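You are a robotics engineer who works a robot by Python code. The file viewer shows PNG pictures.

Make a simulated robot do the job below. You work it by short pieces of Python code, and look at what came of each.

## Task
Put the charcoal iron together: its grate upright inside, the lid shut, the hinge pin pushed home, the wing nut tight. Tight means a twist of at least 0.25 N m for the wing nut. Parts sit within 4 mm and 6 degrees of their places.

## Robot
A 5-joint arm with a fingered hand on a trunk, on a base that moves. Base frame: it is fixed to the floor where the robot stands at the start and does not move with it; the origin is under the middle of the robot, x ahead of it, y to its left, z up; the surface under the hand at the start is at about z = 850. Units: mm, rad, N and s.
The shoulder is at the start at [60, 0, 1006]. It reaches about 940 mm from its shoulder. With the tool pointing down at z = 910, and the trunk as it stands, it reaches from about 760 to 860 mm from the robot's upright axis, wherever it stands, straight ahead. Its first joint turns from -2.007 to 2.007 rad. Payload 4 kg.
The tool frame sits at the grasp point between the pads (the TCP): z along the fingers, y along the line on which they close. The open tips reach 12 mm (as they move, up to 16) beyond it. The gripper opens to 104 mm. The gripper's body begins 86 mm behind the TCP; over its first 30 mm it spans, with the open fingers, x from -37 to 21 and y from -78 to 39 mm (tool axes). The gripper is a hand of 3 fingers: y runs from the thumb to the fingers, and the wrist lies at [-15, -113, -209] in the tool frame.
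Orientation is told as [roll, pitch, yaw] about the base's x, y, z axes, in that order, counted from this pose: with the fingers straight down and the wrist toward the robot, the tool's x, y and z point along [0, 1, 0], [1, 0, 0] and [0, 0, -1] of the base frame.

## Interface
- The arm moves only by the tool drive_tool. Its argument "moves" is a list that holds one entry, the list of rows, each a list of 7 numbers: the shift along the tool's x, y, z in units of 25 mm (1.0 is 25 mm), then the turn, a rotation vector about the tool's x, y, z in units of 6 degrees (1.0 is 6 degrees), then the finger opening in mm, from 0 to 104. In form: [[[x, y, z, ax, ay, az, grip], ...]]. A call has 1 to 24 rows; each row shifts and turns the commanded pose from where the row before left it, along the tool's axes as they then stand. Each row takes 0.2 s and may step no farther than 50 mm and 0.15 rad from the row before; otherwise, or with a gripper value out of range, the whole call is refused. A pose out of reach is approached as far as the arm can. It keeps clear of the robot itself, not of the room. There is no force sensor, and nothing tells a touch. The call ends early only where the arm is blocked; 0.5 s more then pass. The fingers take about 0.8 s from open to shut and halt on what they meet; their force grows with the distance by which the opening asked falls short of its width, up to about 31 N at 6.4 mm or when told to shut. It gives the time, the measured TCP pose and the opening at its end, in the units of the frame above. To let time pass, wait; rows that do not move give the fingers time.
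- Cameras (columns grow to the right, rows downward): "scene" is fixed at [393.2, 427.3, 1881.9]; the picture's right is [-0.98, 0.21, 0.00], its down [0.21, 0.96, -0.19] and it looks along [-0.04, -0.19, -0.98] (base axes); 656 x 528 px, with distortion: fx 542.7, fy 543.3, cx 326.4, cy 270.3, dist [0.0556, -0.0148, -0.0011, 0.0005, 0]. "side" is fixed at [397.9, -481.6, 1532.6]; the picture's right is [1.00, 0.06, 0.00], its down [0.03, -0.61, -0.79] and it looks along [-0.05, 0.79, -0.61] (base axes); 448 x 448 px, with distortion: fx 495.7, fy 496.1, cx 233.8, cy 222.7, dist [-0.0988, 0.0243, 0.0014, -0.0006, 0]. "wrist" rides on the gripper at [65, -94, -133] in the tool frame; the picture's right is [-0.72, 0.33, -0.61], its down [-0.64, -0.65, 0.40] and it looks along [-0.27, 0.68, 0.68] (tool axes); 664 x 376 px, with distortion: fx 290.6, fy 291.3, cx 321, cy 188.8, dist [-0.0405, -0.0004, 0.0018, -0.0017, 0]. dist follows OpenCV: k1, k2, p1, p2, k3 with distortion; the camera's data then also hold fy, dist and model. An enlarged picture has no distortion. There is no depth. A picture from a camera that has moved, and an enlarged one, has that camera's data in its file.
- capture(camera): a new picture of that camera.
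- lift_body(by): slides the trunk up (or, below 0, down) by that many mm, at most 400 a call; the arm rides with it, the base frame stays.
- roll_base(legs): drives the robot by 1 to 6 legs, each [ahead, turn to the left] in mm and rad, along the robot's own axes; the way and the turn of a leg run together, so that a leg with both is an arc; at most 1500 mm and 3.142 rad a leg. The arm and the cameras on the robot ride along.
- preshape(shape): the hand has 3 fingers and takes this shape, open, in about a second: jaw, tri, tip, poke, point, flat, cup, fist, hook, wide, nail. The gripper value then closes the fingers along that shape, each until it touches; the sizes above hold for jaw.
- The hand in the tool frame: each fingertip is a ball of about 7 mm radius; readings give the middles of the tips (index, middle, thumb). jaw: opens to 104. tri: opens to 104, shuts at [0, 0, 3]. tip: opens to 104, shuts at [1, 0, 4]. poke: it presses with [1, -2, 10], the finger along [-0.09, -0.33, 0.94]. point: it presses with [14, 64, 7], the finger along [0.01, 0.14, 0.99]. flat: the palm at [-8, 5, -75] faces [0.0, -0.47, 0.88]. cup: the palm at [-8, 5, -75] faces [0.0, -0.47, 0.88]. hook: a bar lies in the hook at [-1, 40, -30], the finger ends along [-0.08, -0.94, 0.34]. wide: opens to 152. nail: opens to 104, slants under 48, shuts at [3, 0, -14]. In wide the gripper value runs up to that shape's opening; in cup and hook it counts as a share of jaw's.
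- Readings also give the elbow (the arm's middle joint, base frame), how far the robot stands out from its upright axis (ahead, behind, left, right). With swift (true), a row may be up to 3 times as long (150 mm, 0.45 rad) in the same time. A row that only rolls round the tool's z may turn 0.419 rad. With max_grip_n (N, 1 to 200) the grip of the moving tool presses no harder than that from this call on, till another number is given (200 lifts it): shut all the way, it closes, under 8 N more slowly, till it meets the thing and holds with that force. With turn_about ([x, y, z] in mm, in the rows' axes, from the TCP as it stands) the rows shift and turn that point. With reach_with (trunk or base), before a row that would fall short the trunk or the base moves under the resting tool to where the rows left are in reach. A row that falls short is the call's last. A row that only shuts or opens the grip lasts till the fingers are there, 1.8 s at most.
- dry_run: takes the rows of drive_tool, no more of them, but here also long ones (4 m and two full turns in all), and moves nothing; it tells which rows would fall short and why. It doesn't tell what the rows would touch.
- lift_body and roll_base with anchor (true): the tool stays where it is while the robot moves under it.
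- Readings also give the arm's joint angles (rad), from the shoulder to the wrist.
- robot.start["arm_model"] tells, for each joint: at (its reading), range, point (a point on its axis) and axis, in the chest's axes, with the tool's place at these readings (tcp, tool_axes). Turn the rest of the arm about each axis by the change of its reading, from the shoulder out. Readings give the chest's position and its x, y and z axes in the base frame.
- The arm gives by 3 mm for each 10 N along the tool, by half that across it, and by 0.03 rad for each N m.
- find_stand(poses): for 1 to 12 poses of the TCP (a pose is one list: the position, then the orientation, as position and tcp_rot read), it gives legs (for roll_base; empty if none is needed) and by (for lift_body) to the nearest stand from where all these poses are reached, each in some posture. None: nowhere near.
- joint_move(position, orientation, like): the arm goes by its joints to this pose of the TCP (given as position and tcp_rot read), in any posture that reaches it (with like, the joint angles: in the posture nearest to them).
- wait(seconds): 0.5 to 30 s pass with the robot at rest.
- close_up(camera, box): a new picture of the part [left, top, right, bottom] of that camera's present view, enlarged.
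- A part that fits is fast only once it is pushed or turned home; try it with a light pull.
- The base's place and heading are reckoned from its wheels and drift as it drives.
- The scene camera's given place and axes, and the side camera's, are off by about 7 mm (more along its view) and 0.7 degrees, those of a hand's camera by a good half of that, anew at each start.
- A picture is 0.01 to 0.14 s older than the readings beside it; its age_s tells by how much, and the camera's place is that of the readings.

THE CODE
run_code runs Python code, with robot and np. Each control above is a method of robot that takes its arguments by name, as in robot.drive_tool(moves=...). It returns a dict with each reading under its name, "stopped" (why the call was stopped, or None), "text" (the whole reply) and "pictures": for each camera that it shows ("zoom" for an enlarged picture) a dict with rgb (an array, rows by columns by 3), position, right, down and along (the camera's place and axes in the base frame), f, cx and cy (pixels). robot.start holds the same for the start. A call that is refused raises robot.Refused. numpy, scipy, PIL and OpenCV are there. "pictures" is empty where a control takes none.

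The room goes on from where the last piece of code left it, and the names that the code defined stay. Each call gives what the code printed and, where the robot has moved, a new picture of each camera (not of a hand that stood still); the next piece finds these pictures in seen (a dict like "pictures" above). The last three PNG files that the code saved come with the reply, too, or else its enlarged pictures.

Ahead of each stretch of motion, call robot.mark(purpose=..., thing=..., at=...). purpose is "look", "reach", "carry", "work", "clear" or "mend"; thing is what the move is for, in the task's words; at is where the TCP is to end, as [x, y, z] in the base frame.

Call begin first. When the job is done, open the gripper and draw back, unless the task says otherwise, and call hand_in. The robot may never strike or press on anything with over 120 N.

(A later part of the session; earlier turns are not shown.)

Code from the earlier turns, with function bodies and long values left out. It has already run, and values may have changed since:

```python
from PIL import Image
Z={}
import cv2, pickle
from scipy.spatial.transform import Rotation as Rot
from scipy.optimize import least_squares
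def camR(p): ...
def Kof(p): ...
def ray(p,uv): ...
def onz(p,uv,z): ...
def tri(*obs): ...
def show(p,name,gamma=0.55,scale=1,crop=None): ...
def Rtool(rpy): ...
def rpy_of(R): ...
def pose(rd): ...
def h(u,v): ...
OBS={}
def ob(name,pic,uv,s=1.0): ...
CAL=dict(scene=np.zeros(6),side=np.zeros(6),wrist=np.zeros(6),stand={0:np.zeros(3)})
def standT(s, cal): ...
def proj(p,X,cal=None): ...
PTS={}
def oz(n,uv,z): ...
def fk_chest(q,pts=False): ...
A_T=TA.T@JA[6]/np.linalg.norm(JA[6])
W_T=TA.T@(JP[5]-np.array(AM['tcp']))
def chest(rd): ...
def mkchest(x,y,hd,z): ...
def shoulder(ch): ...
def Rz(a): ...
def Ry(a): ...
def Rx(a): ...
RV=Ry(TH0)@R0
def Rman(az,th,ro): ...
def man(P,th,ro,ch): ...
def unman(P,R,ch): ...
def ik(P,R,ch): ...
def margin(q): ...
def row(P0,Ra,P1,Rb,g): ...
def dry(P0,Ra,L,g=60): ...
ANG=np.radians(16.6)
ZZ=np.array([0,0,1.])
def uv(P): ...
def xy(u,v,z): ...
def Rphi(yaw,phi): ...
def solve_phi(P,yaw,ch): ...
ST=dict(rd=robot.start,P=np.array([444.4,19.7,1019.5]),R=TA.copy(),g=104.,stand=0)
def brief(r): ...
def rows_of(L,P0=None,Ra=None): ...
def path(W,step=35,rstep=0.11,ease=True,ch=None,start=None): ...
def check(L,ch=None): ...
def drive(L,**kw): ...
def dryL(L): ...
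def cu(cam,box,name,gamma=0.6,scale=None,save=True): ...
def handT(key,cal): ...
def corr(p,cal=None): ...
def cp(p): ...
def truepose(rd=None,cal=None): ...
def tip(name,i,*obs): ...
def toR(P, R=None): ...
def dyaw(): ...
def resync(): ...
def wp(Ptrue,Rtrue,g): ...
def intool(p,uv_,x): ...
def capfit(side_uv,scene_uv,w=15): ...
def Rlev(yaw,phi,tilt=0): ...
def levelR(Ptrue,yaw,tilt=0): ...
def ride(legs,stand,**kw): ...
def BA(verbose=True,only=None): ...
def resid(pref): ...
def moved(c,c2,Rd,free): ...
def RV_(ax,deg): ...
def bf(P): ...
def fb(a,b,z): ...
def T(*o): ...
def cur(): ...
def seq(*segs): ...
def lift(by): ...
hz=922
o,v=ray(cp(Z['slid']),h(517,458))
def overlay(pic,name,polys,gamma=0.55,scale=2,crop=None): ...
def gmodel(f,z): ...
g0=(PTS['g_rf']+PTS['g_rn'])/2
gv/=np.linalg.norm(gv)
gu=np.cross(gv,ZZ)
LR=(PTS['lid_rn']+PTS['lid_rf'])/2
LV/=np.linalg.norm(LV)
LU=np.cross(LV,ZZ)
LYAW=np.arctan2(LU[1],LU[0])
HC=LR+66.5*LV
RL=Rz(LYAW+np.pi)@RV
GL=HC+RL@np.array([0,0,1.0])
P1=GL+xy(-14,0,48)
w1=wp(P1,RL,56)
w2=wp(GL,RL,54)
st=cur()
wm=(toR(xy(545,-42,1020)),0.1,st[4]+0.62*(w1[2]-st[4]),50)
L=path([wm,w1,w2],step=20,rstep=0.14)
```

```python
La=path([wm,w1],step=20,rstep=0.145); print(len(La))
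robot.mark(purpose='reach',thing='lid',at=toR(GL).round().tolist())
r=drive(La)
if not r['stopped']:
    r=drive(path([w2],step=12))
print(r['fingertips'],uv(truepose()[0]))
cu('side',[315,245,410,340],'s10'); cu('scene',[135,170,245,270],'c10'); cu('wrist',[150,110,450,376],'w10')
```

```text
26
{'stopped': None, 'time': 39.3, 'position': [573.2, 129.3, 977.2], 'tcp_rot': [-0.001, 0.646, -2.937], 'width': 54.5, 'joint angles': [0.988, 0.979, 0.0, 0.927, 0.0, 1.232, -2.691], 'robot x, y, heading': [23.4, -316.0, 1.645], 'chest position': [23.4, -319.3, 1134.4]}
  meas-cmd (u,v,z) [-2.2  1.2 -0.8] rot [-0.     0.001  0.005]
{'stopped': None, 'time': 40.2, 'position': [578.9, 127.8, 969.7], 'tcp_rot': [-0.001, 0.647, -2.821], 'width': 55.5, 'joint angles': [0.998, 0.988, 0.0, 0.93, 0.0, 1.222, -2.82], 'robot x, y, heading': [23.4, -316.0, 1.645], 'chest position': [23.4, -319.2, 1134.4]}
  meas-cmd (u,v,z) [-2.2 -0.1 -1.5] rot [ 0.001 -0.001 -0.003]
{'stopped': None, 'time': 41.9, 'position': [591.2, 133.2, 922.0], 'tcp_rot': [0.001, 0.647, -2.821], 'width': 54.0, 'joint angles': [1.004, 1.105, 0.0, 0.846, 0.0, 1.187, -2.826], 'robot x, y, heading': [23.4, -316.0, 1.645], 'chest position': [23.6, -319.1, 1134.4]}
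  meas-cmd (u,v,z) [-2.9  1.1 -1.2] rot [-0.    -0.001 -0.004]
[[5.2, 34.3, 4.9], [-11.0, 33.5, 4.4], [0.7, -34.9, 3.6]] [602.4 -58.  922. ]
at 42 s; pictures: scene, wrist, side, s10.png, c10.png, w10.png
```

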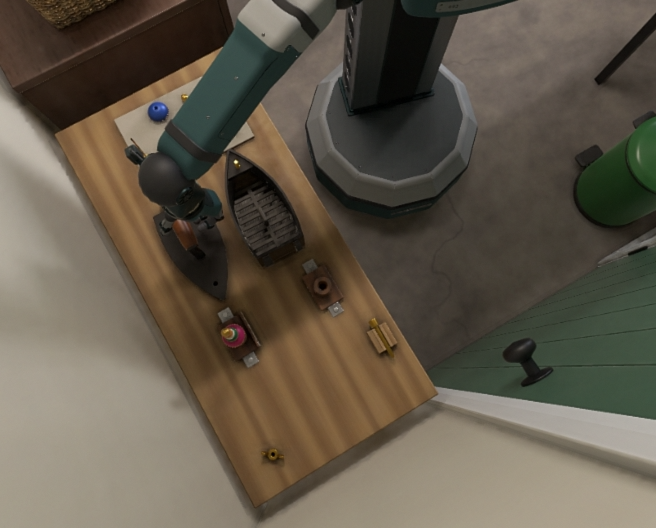

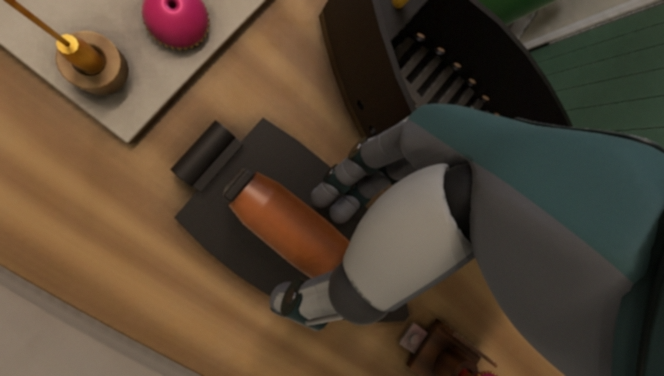

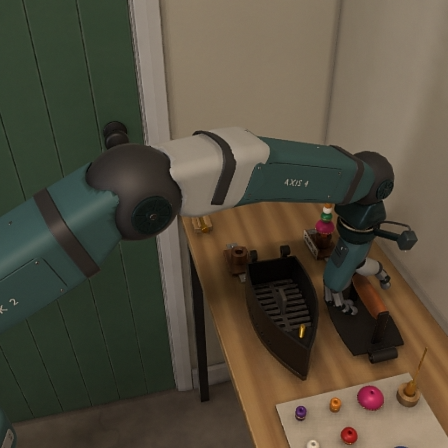

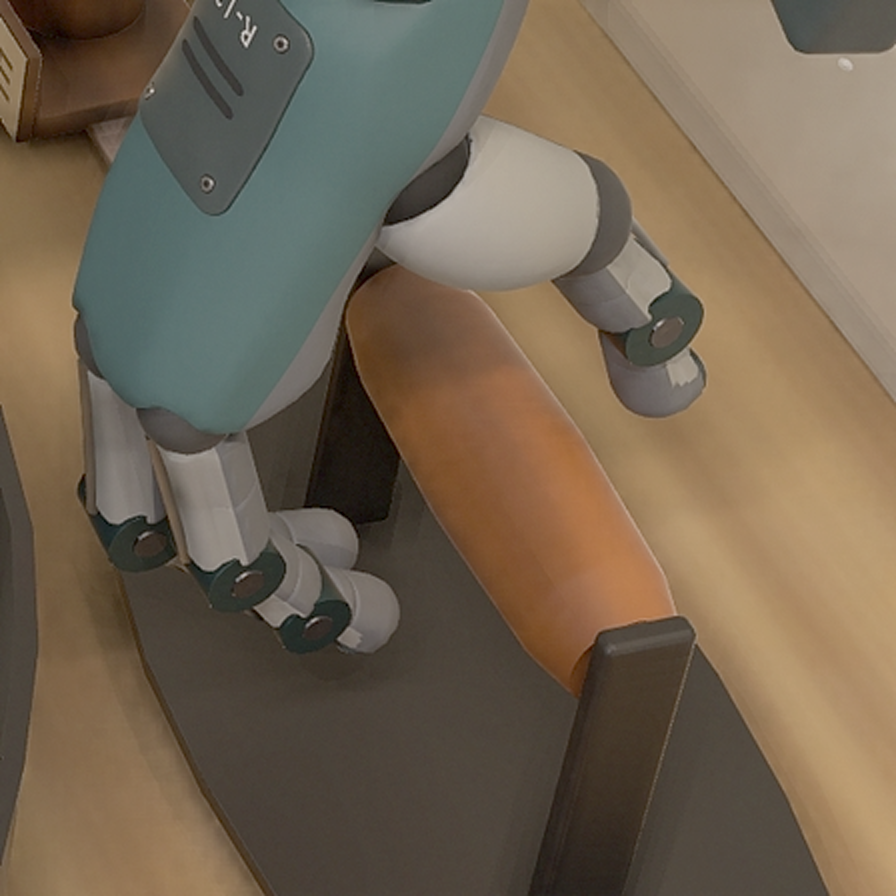

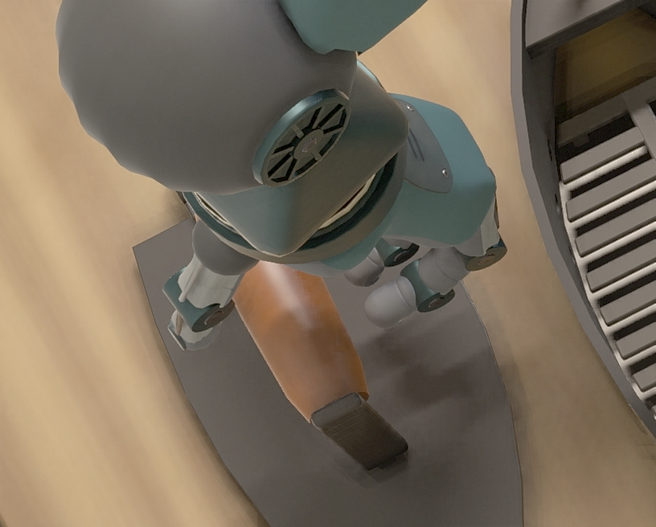

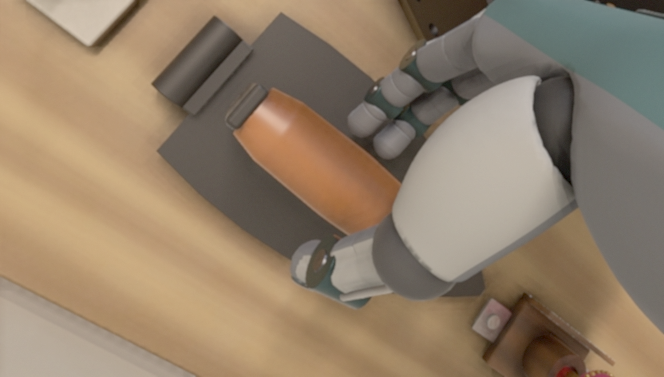

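```python
for pic,d in {'s10':dict(B=h(281,44),D=h(207,184)),'c10':dict(C=(444,172),A=(410,107))}.items():
    for k,v in d.items(): ob('T:'+k,pic,v,1.0)
ob('lid_rn','w10',(280,12));ob('lid_rf','w10',(158,151));ob('post_r','w10',(246,105),1.5);ob('scrC','w10',(492,322));ob('lid_nose','w10',(484,291),2);ob('board','w10',(88,46),1.5)
tip('th10',2,('s10',h(655,373),2.5),('c10',(194,328),3)); tip('md10',1,('c10',(386,305),2.5)); tip('ix10',0,('s10',h(357,612),2.5))
BA(only=['lid','post','b2','stud','T:'])
Pt,Rt=truepose(); print(uv(Pt))
LR=(PTS['lid_rn']+PTS['lid_rf'])/2; LV=PTS['lid_hole']-LR; LV[2]=0; LV/=np.linalg.norm(LV); LU=np.cross(LV,ZZ)
HC=LR+66.5*LV; HC[2]=PTS['post_r'][2]-11
print('handle in tool',Rt.T@(HC-Pt),Rt.T@LV)
```

```text
{'scene': array([  4.321,  -0.924,  -2.895, -10.583,  -6.194,  -6.995]), 'side': array([-1.868, -3.029, -9.59 , -4.811,  3.52 , -0.761]), 'wrist': array([-3.079,  4.654,  5.19 ,  0.762,  4.82 ,  1.937]), 'stand': {0: array([0., 0., 0.]), 1: array([  5.946, -13.521, -28.643]), 2: array([  4.155, -14.201, -25.357])}}
{26.3: array([ 0.7,  0.4,  0.6,  1.6, -0.1,  0.5]), 30.3: array([-0. , -0. , -0.5,  0.5, -0.2, -0.3]), 33.9: array([ 0.1, -0.3, -0.3, -0.1, -0.8, -1.1]), 41.9: array([-0.8, -0.1,  0.4,  4.1,  2.1,  1. ])}
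stud [ 463.7 -114.1  945.1]; lid_rn [ 559.5 -127.9  858.9]; lid_rf [ 653.9 -127.4  859.1]; lid_hole [605.6  48.2 859.5]; lid_nose [605.9  83.9 858.2]; post_r [ 606.5 -113.   934.1]; post_f [605.5 -11.5 935.1]; T:B [   4.2  -25.4 -132.3]; T:A [ -20.6  -24.8 -132.9]; T:D [   4.3   -0.  -114.4]; T:C [ -20.6    0.3 -114.5]; stud2 [ 463.1 -114.1  945.2]; b2_rf [512.7  61.3 928.9]; b2_rn [418.7  61.8 929.1]; 
big: [('lid_rn', 'wnose', array([3.2, 2.2])), ('bnose_in', 'w6', array([ 3.8, -0.3])), ('h_rf', 'w6', array([-3.5,  0.1])), ('h_ff', 'w6', array([ 0.4, -3.6])), ('post_r', 'slid', array([1.3, 4.4])), ('lid_rn', 'w10', array([3.2, 0.7])), ('board', 'w10', array([ 3.3, -0.3])), ('post_r', 'w10', array([5.7, 1.4])), ('scrC', 'w9', array([ 1.8, -0.6])), ('tab_f', 'w1grate', array([4.8, 1.3])), ('ix2', 'w2grate', array([-8.1,  4.2])), ('md2', 'w2grate', array([-4.2,  6.7])), ('ix3', 'c3', array([-0.3,  6. ])), ('th10', 's10', array([-6.8,  1.2])), ('ix10', 's10', array([-6. , -5.3])), ('th3', 's3', array([-1.2, -8.3])), ('md3', 's3', array([-5.3, -0.6])), ('T:A', 'c10', array([-9.5, 48.2])), ('T:C', 'c10', array([ 3.1, -0.2])), ('th10', 'c10', array([ 9.6, -6.4]))]
[601.3 -58.  922.4]
handle in tool [ 3.124 -4.417  2.444] [-1.     0.003  0.003]
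at 42 s; pictures: none, as the robot has not moved
```

```python
OBS['T:A']=[o for o in OBS['T:A'] if o[0]!='c10']; ob('T:D','c10',(410,107))
BA(only=['lid','post','b2','stud','T:'])
Pt,Rt=truepose(); print(uv(Pt))
LR=(PTS['lid_rn']+PTS['lid_rf'])/2; LV=PTS['lid_hole']-LR; LV[2]=0; LV/=np.linalg.norm(LV); LU=np.cross(LV,ZZ)
HC=LR+66.5*LV; HC[2]=PTS['post_r'][2]-11
print('handle in tool',Rt.T@(HC-Pt),Rt.T@LV, uv(HC))
print('tips',bf(T(('s10',h(655,373)),('c10',(194,328)))[0]),uv(T(('s10',h(655,373)),('c10',(194,328)))[0]),uv(T(('s10',h(318,548)),('c10',(386,305)))[0]),uv(T(('s10',h(357,612)),('w10',(364,121)))[0]))
```

```text
{'scene': array([  5.728,  -2.417,  -2.519, -12.055,  -7.751,  -6.92 ]), 'side': array([ -2.618,  -3.203, -10.126,  -5.141,   4.282,  -1.902]), 'wrist': array([-3.2  ,  4.804,  5.219,  1.378,  5.44 ,  2.063]), 'stand': {0: array([0., 0., 0.]), 1: array([  6.049, -13.617, -28.448]), 2: array([  4.248, -14.2  , -25.317])}}
{26.3: array([ 0.6,  0.3,  0.7,  1.4, -0.3,  0.6]), 30.3: array([-0. , -0. , -0.5,  0.4, -0. , -0.2]), 33.9: array([ 0. , -0.3, -0.3, -0.2, -0.7, -1. ]), 41.9: array([-0.6, -0. ,  0.2,  3.3,  2.5,  0.5])}
stud [ 463.8 -114.2  945. ]; lid_rn [ 559.8 -127.9  858.8]; lid_rf [ 654.2 -127.5  859.2]; lid_hole [605.8  48.1 859.4]; lid_nose [606.1  83.8 858.2]; post_r [ 606.6 -113.   934.2]; post_f [605.6 -11.6 935.2]; T:B [   4.2  -25.6 -132.4]; T:A [ -20.6  -25.  -132.7]; T:D [   4.3   -0.2 -114.5]; T:C [ -20.6    0.1 -114.6]; stud2 [ 463.2 -114.1  945.1]; b2_rf [512.8  61.2 928.9]; b2_rn [418.8  61.7 929. ]; 
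big: [('lid_rn', 'wnose', array([3.1, 2.1])), ('bnose_in', 'w6', array([ 3.6, -0.3])), ('h_rf', 'w6', array([-3.5,  0.1])), ('h_ff', 'w6', array([ 0.4, -3.7])), ('post_r', 'slid', array([1.1, 4.2])), ('lid_rn', 'w10', array([3. , 0.7])), ('board', 'w10', array([ 3.1, -0.2])), ('post_r', 'w10', array([6. , 1.1])), ('scrC', 'w9', array([ 1.8, -0.6])), ('tab_f', 'w1grate', array([4.8, 1.3])), ('ix2', 'w2grate', array([-8.1,  4.1])), ('md2', 'w2grate', array([-4.2,  6.6])), ('ix3', 'c3', array([-0.2,  5.8])), ('th10', 's10', array([-6.9,  1.7])), ('ix10', 's10', array([-6.1, -5.1])), ('th3', 's3', array([-1.2, -8.6])), ('md3', 's3', array([-5.4, -0.7])), ('T:C', 'c10', array([1.8, 0.9])), ('th10', 'c10', array([ 9.2, -5.6]))]
[601.6 -58.1 922.2]
handle in tool [ 3.181 -4.566  2.17 ] [-1.     0.003  0.002] [606.5 -61.2 923.2]
tips [ 171.7 -114.7  940.2] [635.  -58.3 940.2] [578.  -49.4 897.5] [579.  -66.  896.8]
at 42 s; pictures: none, as the robot has not moved
```

```python
def cmdT(): 
    Rs,ts=standT(ST['stand'],CAL); return Rs@ST['P']+ts,Rs@ST['R']
ST['P']=ST['P']+xy(-2.5,0.7,-1.2)   # the standing offset between my record of the command and the readings
Pc,Rc=cmdT(); GL2=Pc+xy(2.6,-1.3,0.5)
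w=wp(GL2,Rc,40); L=path([w],step=10); L.append((L[-1][0],L[-1][1],0.))
robot.mark(purpose='reach',thing='lid',at=toR(GL2).round().tolist())
r=drive(L); print(r['fingertips'])
cu('side',[315,245,410,340],'s11'); cu('wrist',[150,110,450,376],'w11')
```

```text
{'stopped': None, 'time': 44.5, 'position': [594.1, 131.1, 920.4], 'tcp_rot': [-0.003, 0.647, -2.819], 'width': 12.3, 'joint angles': [1.009, 1.107, 0.0, 0.843, 0.0, 1.187, -2.829], 'robot x, y, heading': [23.4, -316.0, 1.645], 'chest position': [24.2, -318.0, 1136.2]}
  meas-cmd (u,v,z) [-0.8 -1.2 -2.1] rot [ 0.003 -0.     0.   ]
[[4.5, 8.4, 1.2], [-10.5, 3.7, 0.1], [-2.5, -5.1, -0.9]]
at 45 s; pictures: scene, wrist, side, s11.png, w11.png
```

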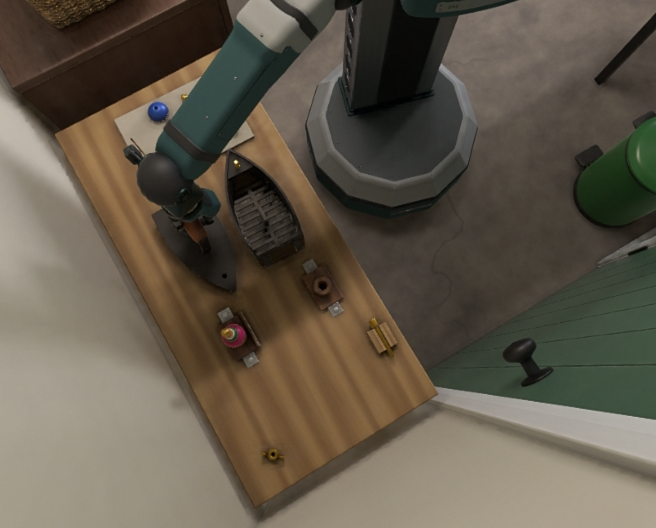

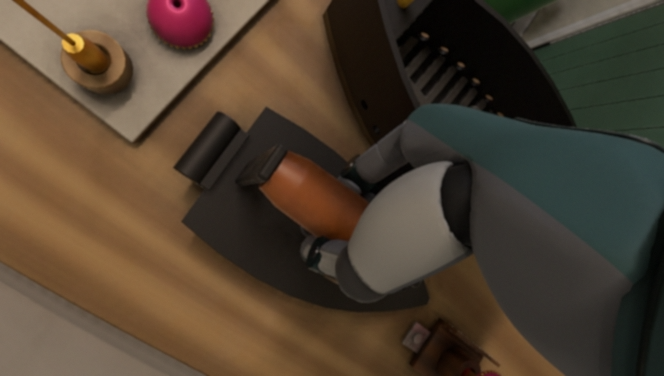

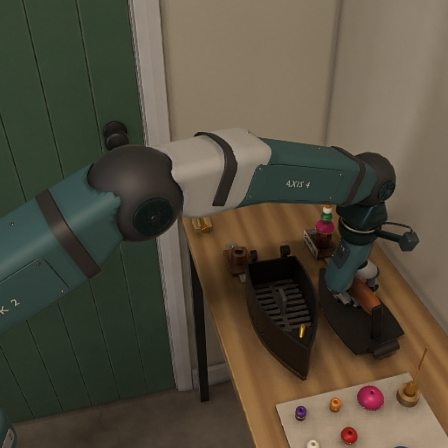

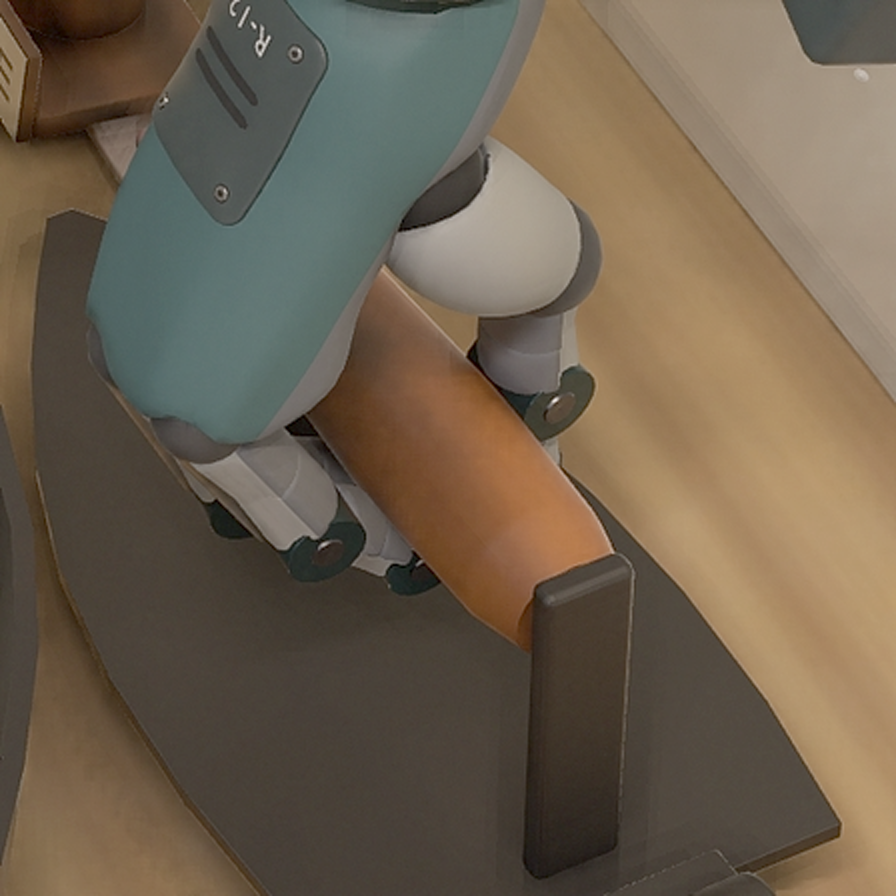

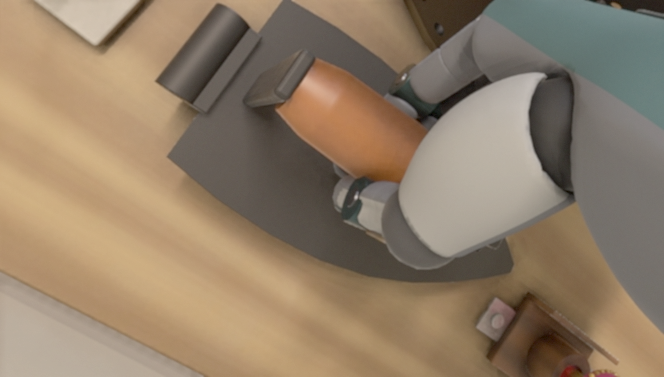

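```python
cu('scene',[140,195,250,300],'c11'); cu('side',[335,295,410,370],'s11b'); cu('wrist',[150,90,330,260],'w11b')
```

```text
at 45 s; pictures: c11.png, s11b.png, w11b.png
```

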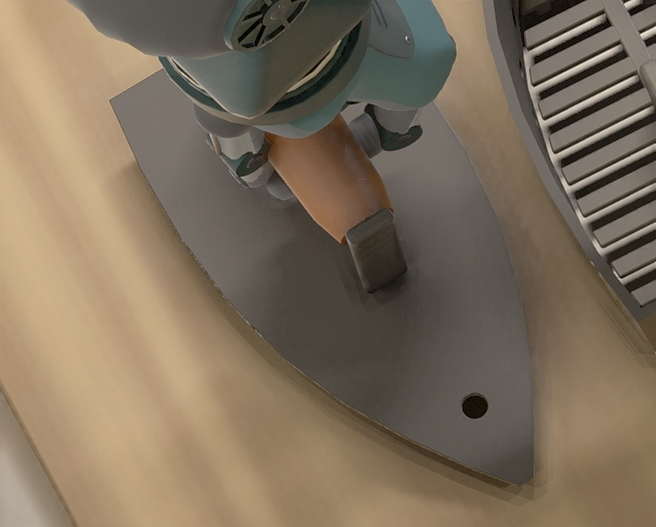

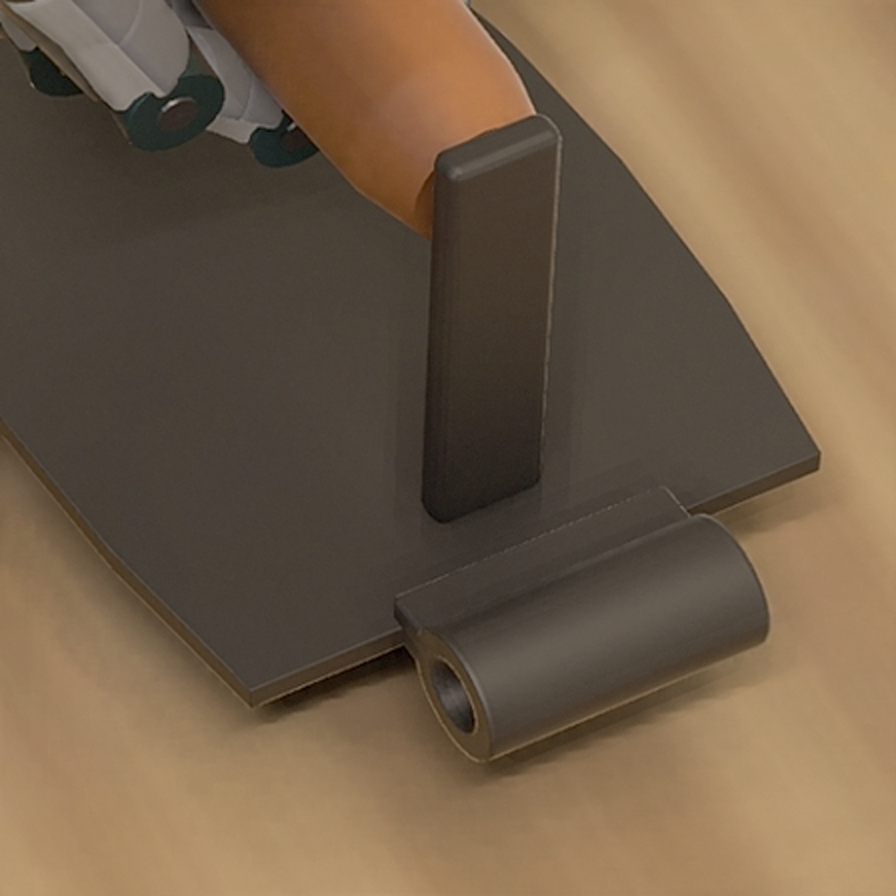

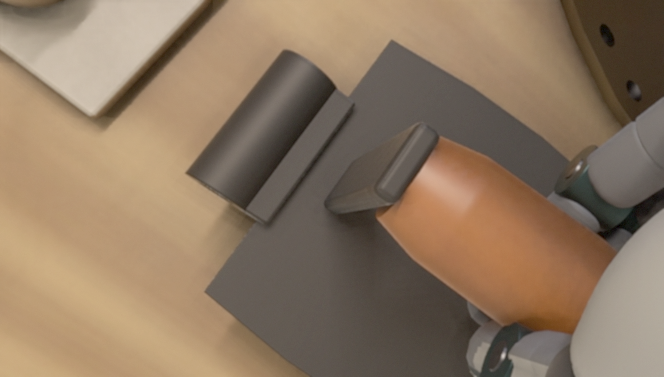

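```python
LM=dict(rn=(-47.1,0,0),rf=(47.1,0,0),hole=(0,175.3,0),nose=(0,211,0),post_r=(0,15,76),post_f=(0,115.3,76),bore_n=(-22.8,-13.7,1.6),bore_f=(22.8,-13.7,1.6))
def fitpose(M,obs,P0,R0_):
    def f(x):
        R=Rot.from_rotvec(x[3:]/100).as_matrix()@R0_; return np.concatenate([(proj(Z[o[1]],P0+x[:3]+R@np.array(M[o[0]] if isinstance(o[0],str) else o[0]))[0]-o[2])/(o[3] if len(o)>3 else 1) for o in obs])
    s=least_squares(f,np.zeros(6),loss='soft_l1',f_scale=2); print('res',f(s.x).round(1)); return P0+s.x[:3],Rot.from_rotvec(s.x[3:]/100).as_matrix()@R0_
LP,LRm=fitpose(LM,[('rn','s11b',h(251,691)),('rf','s11b',h(820,451)),('rf','c11',(110,100)),('hole','c11',(475,405.5)),('nose','c11',(526,484),1.5),('nose','s11',h(61,212),1.5),('post_r','s11b',h(495,143),2),('post_f','c11',(369,222),2),('bore_n','s11b',h(451,696),1.5)],LR,Rz(LYAW))
print(uv(LP),np.degrees(Rot.from_matrix(Rz(-ANG)@LRm).as_euler('xyz')))
for k in LM: print(k,uv(LP+LRm@np.array(LM[k])))
Pt,Rt=truepose(); print('handle in tool',Rt.T@(LP+LRm@np.array([0,66.5,65])-Pt),Rt.T@LRm[:,1])
print([proj(Z['w11b'],LP+LRm@np.array(LM[k]))[0] for k in ('rn','rf')],(392,40),(205,292))
```

```text
res [ 0.5  0.3 -0.9 -0.   1.2 -0.4 -1.9  0.5 -0.1 -0.8 -1.3 -0.   0.1  0.8  0.3  0.5  1.1 -1.3]
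[ 604.4 -128.4  877. ] [-3.016 -8.158  7.156]
rn [ 558.1 -134.2  870.3]
rf [ 650.7 -122.6  883.7]
hole [583.9  45.4 867.9]
nose [579.7  80.8 866. ]
post_r [ 591.5 -110.9  951.3]
post_f [579.7 -11.4 946.1]
bore_n [ 583.4 -144.8  876.1]
bore_f [ 628.2 -139.1  882.5]
handle in tool [ -1.136   3.26  -24.256] [-0.993  0.119 -0.021]
[array([391.845,  37.394]), array([212.98 , 292.752])] (392, 40) (205, 292)
at 45 s; pictures: none, as the robot has not moved
```

```python
Pc,Rc=cmdT(); st=cur()
Pu=Pc+xy(-22,0,112)
L=seq(([(toR(Pc+xy(0,0,15)),st[3],st[4],0)],dict(step=7,ease=False)),([(toR(Pc+xy(0,0,75)),st[3],st[4],0),(toR(Pu),st[3],st[4]-0.12,0)],dict(step=20))); check(L)
robot.mark(purpose='carry',thing='lid',at=toR(Pu).round().tolist())
r=drive(L); print(r['fingertips'])
cu('scene',[125,165,265,295],'c12'); cu('side',[310,200,425,315],'s12'); cu('wrist',[150,90,330,260],'w12')
```

```text
11 rows, least joint margin 0.17
{'stopped': None, 'time': 47.2, 'position': [576.1, 124.9, 1034.1], 'tcp_rot': [0.003, 0.643, -2.918], 'width': 10.7, 'joint angles': [0.997, 0.929, 0.0, 0.857, 0.0, 1.36, -2.721], 'robot x, y, heading': [23.4, -316.0, 1.645], 'chest position': [24.3, -317.8, 1136.2]}
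  meas-cmd (u,v,z) [ 2.2 -1.4 -0.4] rot [-0.003  0.002  0.003]
[[5.8, 6.3, 0.4], [-9.6, 4.4, -0.1], [-0.6, -5.2, -1.1]]
at 47 s; pictures: scene, wrist, side, c12.png, s12.png, w12.png
```

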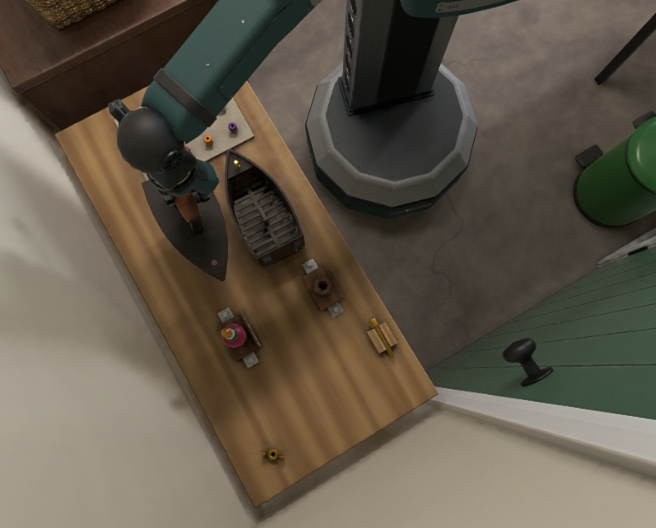

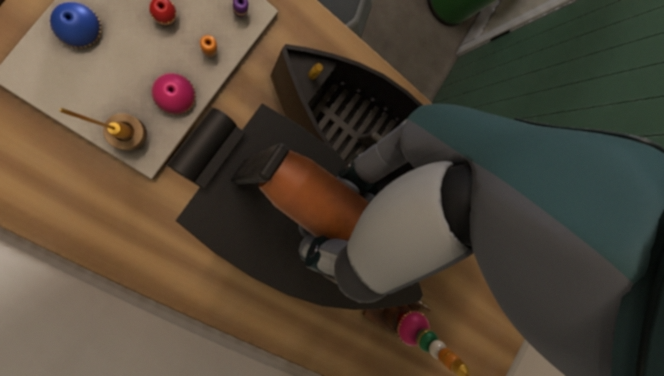

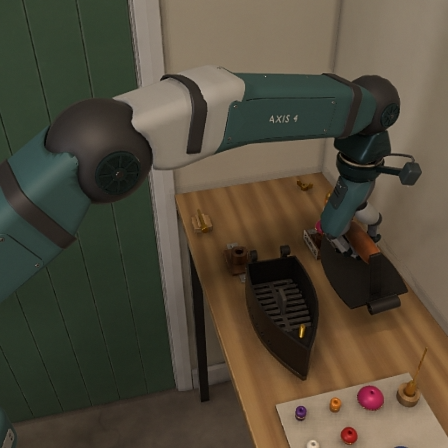

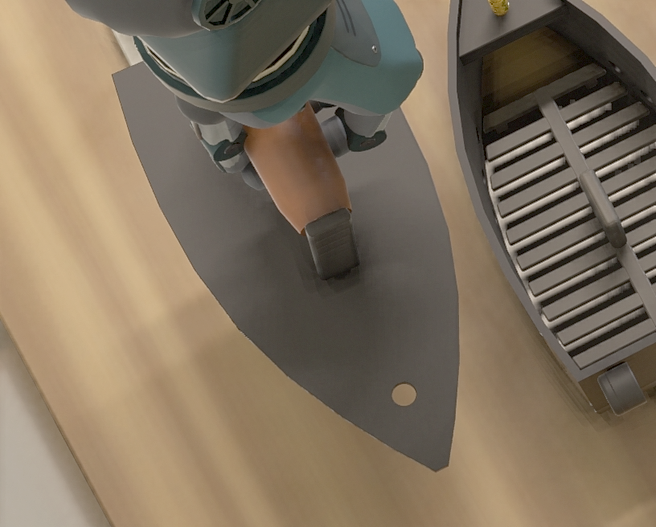

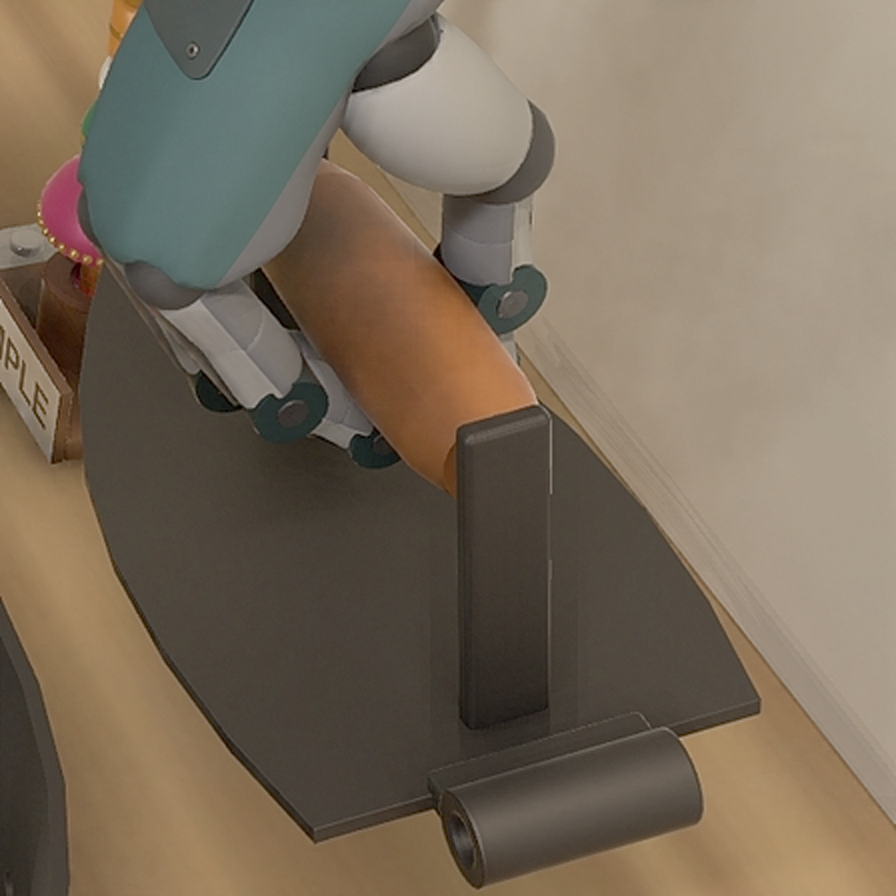

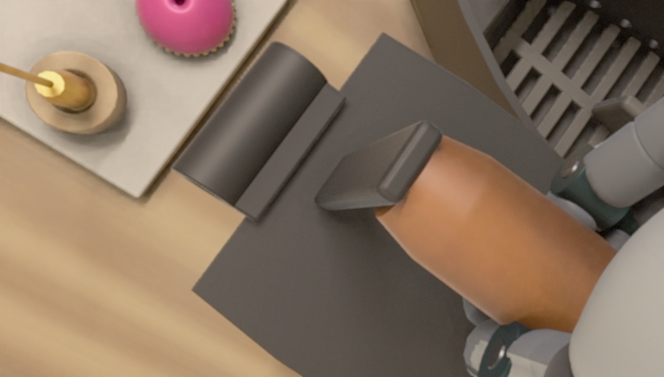

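```python
LP,LRm=fitpose(LM,[('rn','s12',h(314,829)),('rf','s12',h(759,700)),('rf','c12',(112,74)),('hole','c12',(404,394)),('nose','c12',(442,469),1.5),('post_r','s12',h(502,422),2),('post_f','c12',(328,220),2),('bore_n','s12',h(459,834),1.5)],LP+[0,0,110],LRm)
print(uv(LP),np.degrees(Rot.from_matrix(Rz(-ANG)@LRm).as_euler('xyz')))
for k in LM: print(k,uv(LP+LRm@np.array(LM[k])))
Pt,Rt=truepose(); print('handle in tool',Rt.T@(LP+LRm@np.array([0,66.5,65])-Pt),Rt.T@LRm[:,1])
LT=(Rt.T@(LP-Pt),Rt.T@LRm)
BRo=(PTS['b2_rf']+PTS['b2_rn'])/2; BV=BRo-PTS['stud2']; BV[2]=0; print(np.linalg.norm(BV)); BV/=np.linalg.norm(BV); BU=np.cross(BV,ZZ); BYAW=np.arctan2(BU[1],BU[0]); print(np.degrees(BYAW))
Lgoal=(BRo+[0,0,3],Rz(BYAW+np.pi))
Rg=Lgoal[1]@LT[1].T; Pg=Lgoal[0]-Rg@LT[0]; print(uv(Pg),'roll axis',uv(100*Rg@A_T),'wrist',uv(Pg+Rg@W_T))
c2=chest(ST['rd'])
for d in (0,150,250,300,350):
    c=(c2[0]+d*c2[1][:,0],c2[1]); Rs,ts=standT(2,CAL); print(d,uv(Rs@shoulder(c)+ts),np.degrees(unman(*toR(Pg,Rg),c)).round(1))
```

```text
res [-0.1 -0.1 -0.3 -0.4  0.5  0.3 -0.5 -0.6 -0.  -0.2 -0.  -0.1 -0.1  0.5  0.5  0.5]
[ 576.4 -131.4  994.6] [-5.485 -8.636  0.129]
rn [ 529.9 -131.5  987.5]
rf [ 623.  -131.3 1001.7]
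hole [578.5  43.1 978. ]
nose [579.   78.7 974.7]
post_r [ 565.2 -109.2 1068. ]
post_f [ 566.4   -9.4 1058.5]
bore_n [ 553.5 -144.9  994. ]
bore_f [ 598.6 -144.8 1000.9]
handle in tool [ -0.778   3.422 -25.288] [-0.992  0.12   0.025]
175.62437071751464
15.769752709152938
[450.   -4.3 976.1] roll axis [ 15.2  -9.5 -98.4] wrist [ 447.4   -0.4 1214.6]
0 [ -62.1 -253.2 1136.2] [ 44.4   5.5 -31.8  -8.8]
150 [ -25.9 -107.6 1136.1] [ 30.8   7.4 -18.2  -7.2]
250 [  -1.8  -10.5 1136. ] [19.3  8.6 -6.7 -5.6]
300 [  10.3   38.  1136. ] [13.   9.2 -0.5 -4.6]
350 [  22.3   86.5 1136. ] [ 6.5  9.7  6.  -3.6]
at 47 s; pictures: none, as the robot has not moved
```

```python
st=cur(); Ph=toR(xy(455,-4,1034)); az,th,ro,off=unman(Ph,toR(Pg,Rg)[1],chest(ST['rd']))
L=path([(Ph,0.0,ro,0)],step=20,rstep=0.13); check(L)
L=path([(Ph,0.0,ro,0)],step=20,rstep=0.135)
robot.mark(purpose='carry',thing='lid',at=Ph.round().tolist())
r=drive(L); print(r['fingertips'])
```

```text
27 rows, least joint margin 0.36
{'stopped': None, 'time': 52.6, 'position': [439.5, 138.3, 1035.3], 'tcp_rot': [-0.004, 0.653, 0.275], 'width': 11.2, 'joint angles': [0.934, 0.749, 0.0, 1.18, 0.0, 1.22, 0.431], 'robot x, y, heading': [23.4, -316.0, 1.645], 'chest position': [24.1, -317.9, 1136.2]}
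  meas-cmd (u,v,z) [-0.2 -0.4  1.3] rot [-0.005  0.006  0.002]
{'stopped': None, 'time': 54.2, 'position': [435.5, 137.8, 1034.7], 'tcp_rot': [-0.005, 0.65, 0.157], 'width': 11.1, 'joint angles': [0.934, 0.721, 0.0, 1.223, 0.0, 1.201, 0.55], 'robot x, y, heading': [23.4, -316.0, 1.645], 'chest position': [24.0, -317.9, 1136.2]}
  meas-cmd (u,v,z) [ 0.6 -1.6  0.7] rot [-0.005  0.004  0.003]
[[5.3, 5.6, 0.1], [-10.1, 3.2, -0.6], [-0.3, -5.1, -1.6]]
at 54 s; pictures: scene, wrist, side
```

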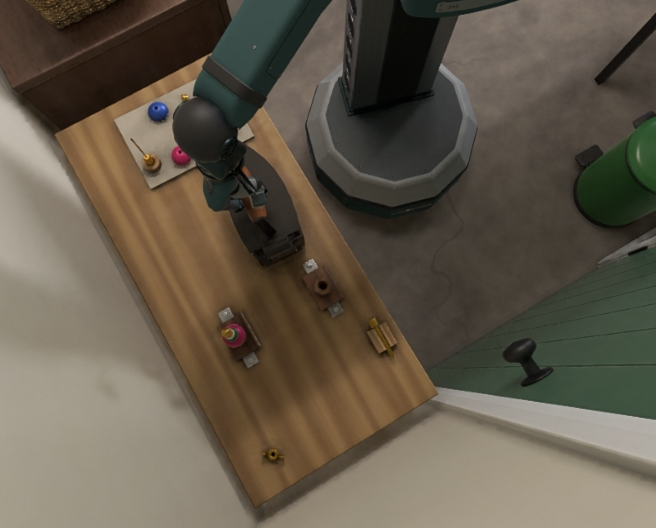

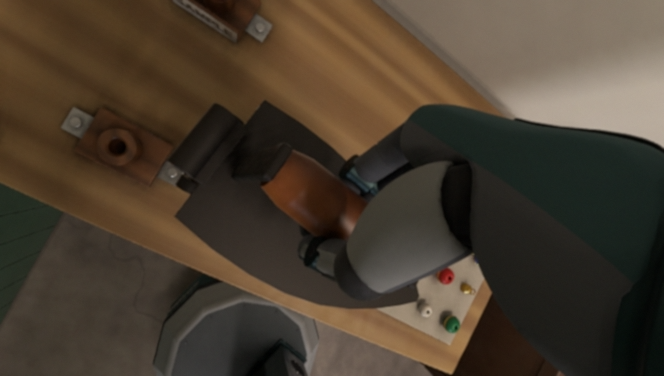

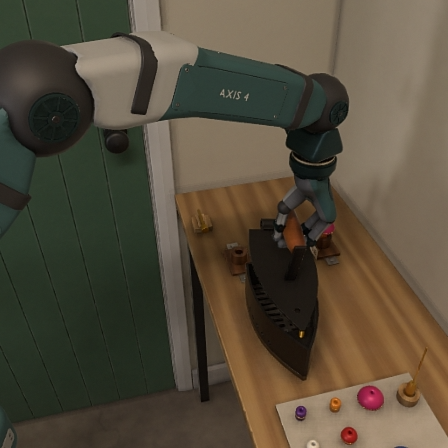

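```python
robot.mark(purpose='carry',thing='lid',at=np.round(ST['P']).tolist())
r=robot.roll_base(legs=[[260,0]],anchor=True); brief(r)
if r['stopped']: print(r['text'])
ST['rd']=r; CAL['stand'][3]=CAL['stand'][2].copy(); ST['stand']=3; resync(); print(cur())
cu('scene',[200,135,335,280],'c13'); cu('side',[235,205,345,345],'s13'); cu('wrist',[40,0,400,260],'w13')
```

```text
{'stopped': None, 'time': 59.9, 'position': [435.0, 139.8, 1034.6], 'tcp_rot': [-0.001, 0.65, 0.161], 'width': 11.1, 'joint angles': [1.377, 0.414, 0.0, 1.728, 0.0, 1.004, 0.106], 'robot x, y, heading': [8.3, -62.4, 1.645], 'chest position': [4.2, -59.1, 1134.7]}
[ 435.     139.8   1034.6     -0.004   -0.107    0.   ]
at 60 s; pictures: scene, wrist, side, c13.png, s13.png, w13.png
```

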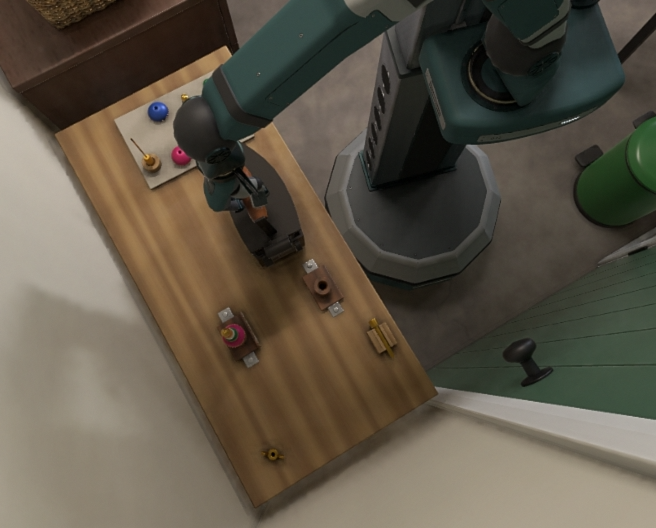

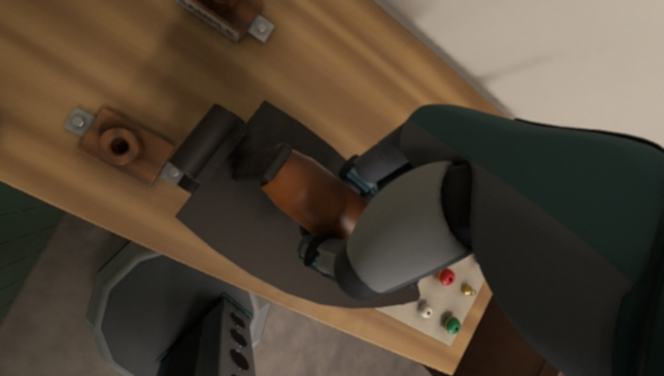

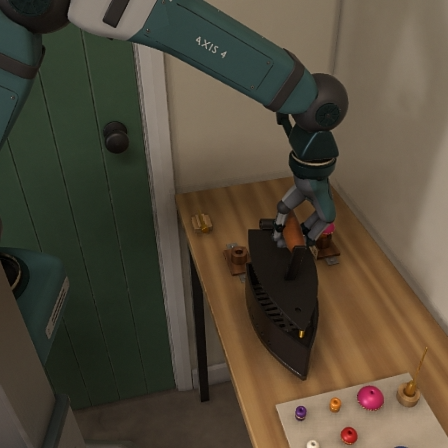

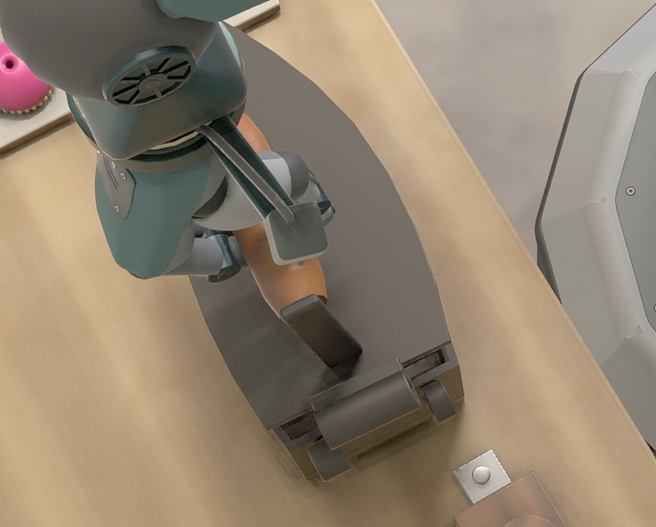

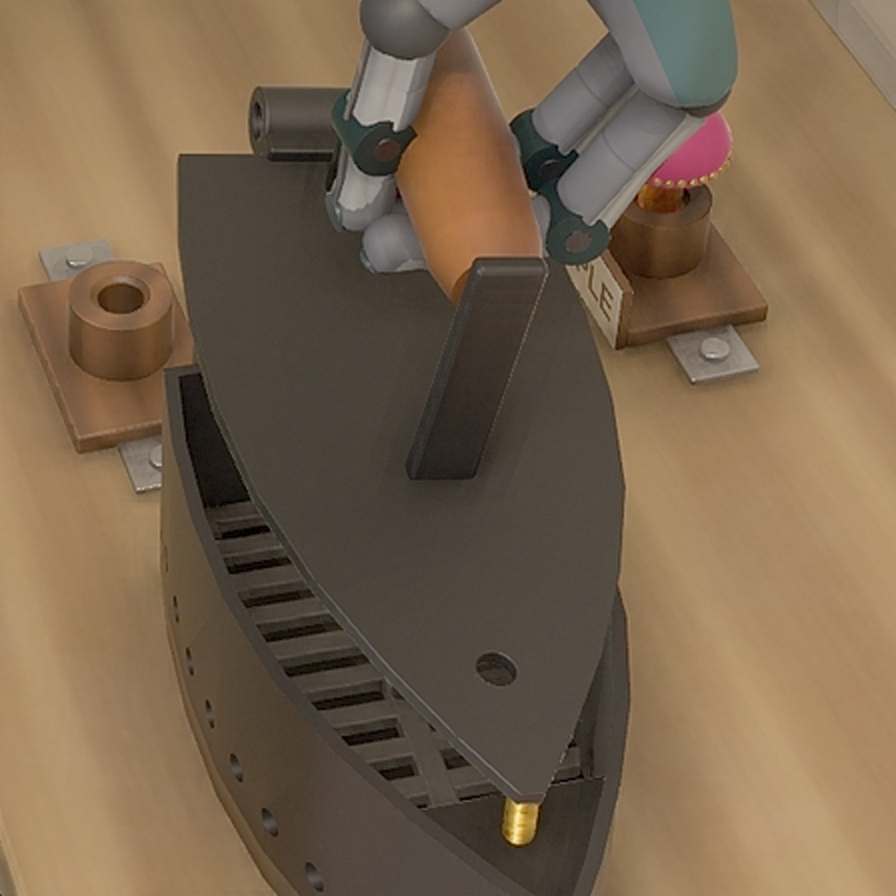

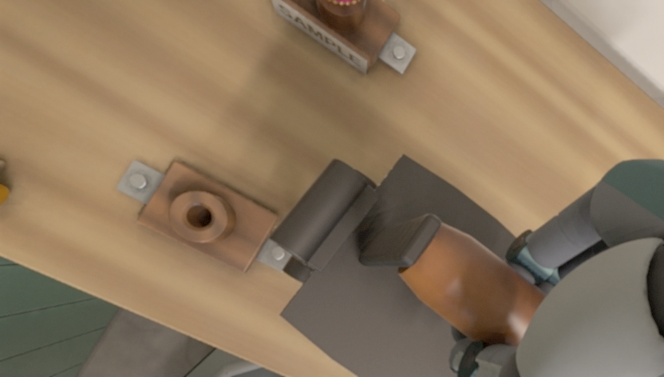

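```python
ob('socket','w13',(199,216),1.5);ob('scrA','w13',(277,254),1.5);ob('scrB','w13',(139,181));ob('scrC','w13',(398,52))
ob('T:B','c13',(123,177),1.5);ob('T:D','c13',(116,208),1.5)
BA(only=['b2','stud2'])
BRo=(PTS['b2_rf']+PTS['b2_rn'])/2; BV=BRo-PTS['stud2']; BV[2]=0; BV/=np.linalg.norm(BV); BU=np.cross(BV,ZZ); BYAW=np.arctan2(BU[1],BU[0]); BR=BRo.copy(); print(np.degrees(BYAW))
Pt,Rt=truepose()
def lidrep():
    print('lid',bf(LP),np.degrees(Rot.from_matrix(Rz(-BYAW)@LRm@Rz(np.pi)).as_euler('xyz')).round(2))
    print({k:bf(LP+LRm@np.array(LM[k])).tolist() for k in LM})
LP,LRm=fitpose(LM,[('rf','s13',h(179,155)),('hole','s13',h(495.5,668)),('nose','s13',h(529,797),1.5),('post_f','s13',h(510,264),2),('bore_f','s13',h(256,121),1.5),('rn','c13',(268,430)),('rf','c13',(449,340)),('post_r','c13',(303,304),2)],Pt+Rt@LT[0],Rt@LT[1])
lidrep(); print(bf(PTS['stud2']),bf(Pt))
print([proj(Z['w13'],LP+LRm@np.array(LM[k]))[0] for k in ('rn','rf')],(404,155),(281,314))
```

```text
{'scene': array([  5.693,  -1.07 ,  -2.543, -10.791,  -7.667,  -7.11 ]), 'side': array([ -2.299,  -2.666, -10.044,  -4.676,   3.949,  -2.021]), 'wrist': array([-3.22 ,  4.942,  5.115,  2.07 ,  5.477,  2.008]), 'stand': {0: array([0., 0., 0.]), 1: array([  5.966, -13.524, -28.546]), 2: array([  4.24 , -14.186, -25.216]), 3: array([  5.208, -14.406, -32.509])}}
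{30.3: array([ 0. , -0. , -0.5,  0.4, -0. , -0.2]), 33.9: array([ 0. , -0.3, -0.3, -0.3, -0.5, -1. ]), 41.9: array([-0.7,  0. ,  0.2,  3.3,  2.5,  0.5]), 59.9: array([ 0. , -0. ,  0.2,  1.6, -1.1, -0.1])}
stud2 [ 463.3 -114.2  945. ]; b2_rf [512.8  61.3 928.7]; b2_rn [418.8  61.8 928.8]; 
big: [('lid_rn', 'wnose', array([3.1, 2.2])), ('bnose_in', 'w6', array([ 3.6, -0.3])), ('h_rf', 'w6', array([-3.6,  0.1])), ('h_ff', 'w6', array([ 0.4, -3.6])), ('post_r', 'slid', array([1.2, 4.2])), ('lid_rn', 'w10', array([3. , 0.8])), ('board', 'w10', array([ 3.1, -0.2])), ('post_r', 'w10', array([5.9, 1.1])), ('scrC', 'w9', array([ 1.9, -0.4])), ('tab_f', 'w1grate', array([4.8, 1.2])), ('ix2', 'w2grate', array([-8. ,  4.1])), ('md2', 'w2grate', array([-4.2,  6.6])), ('ix3', 'c3', array([-0.3,  6. ])), ('th10', 's10', array([-6.9,  1.5])), ('ix10', 's10', array([-6.2, -5.3])), ('th3', 's3', array([-1.2, -8.9])), ('md3', 's3', array([-5.4, -1. ])), ('T:C', 'c10', array([1.9, 0.9])), ('th10', 'c10', array([ 9.3, -6. ]))]
15.775320832000041
res [-0.5  0.4 -0.2  0.5  1.2 -0.6 -0.2  0.4 -0.2 -1.1 -0.7 -1.1  1.5  0.7 -1.5  0.8]
lid [  3.5   4.1 995.1] [ 6.03  7.36 -3.2 ]
{'rn': [50.2, 1.5, 989.1], 'rf': [-43.1, 6.7, 1001.1], 'hole': [-8.6, -169.8, 976.8], 'nose': [-11.0, -205.3, 973.1], 'post_r': [11.7, -19.3, 1068.5], 'post_f': [4.8, -118.8, 1058.0], 'bore_n': [27.2, 16.2, 995.2], 'bore_f': [-17.9, 18.8, 1001.0]}
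[  -0.  -175.8  945. ] [  -8.6  -65.3 1034.8]
[array([401.359, 153.067]), array([279.591, 314.254])] (404, 155) (281, 314)
at 60 s; pictures: none, as the robot has not moved
```

```python
def lp(k): return LP+LRm@np.array(LM[k])
Rwant=Rz(BYAW)@Rx(np.radians(5.5))@Rz(np.pi)
Pn,Rn=moved(lp('hole'),fb(0,-175.8,955),Rwant@LRm.T,BU)
L=path([wp(Pn,Rn,0)],step=7,rstep=0.04); check(L)
robot.mark(purpose='carry',thing='lid',at=toR(Pn).round().tolist())
r=drive(L)
cu('scene',[235,200,325,275],'c14'); cu('side',[262,290,337,365],'s14'); cu('side',[235,225,325,315],'s14b')
```

```text
slack deg 0.19
6 rows, least joint margin 0.57
{'stopped': None, 'time': 61.6, 'position': [430.7, 132.0, 1011.3], 'tcp_rot': [0.005, 0.52, 0.216], 'width': 11.1, 'joint angles': [1.386, 0.358, 0.0, 1.885, 0.0, 0.773, 0.045], 'robot x, y, heading': [8.3, -62.5, 1.645], 'chest position': [4.4, -59.6, 1134.7]}
  meas-cmd (u,v,z) [-1.8 -0.4  0.4] rot [-0.001 -0.002 -0.004]
at 62 s; pictures: scene, wrist, side, c14.png, s14.png, s14b.png
```

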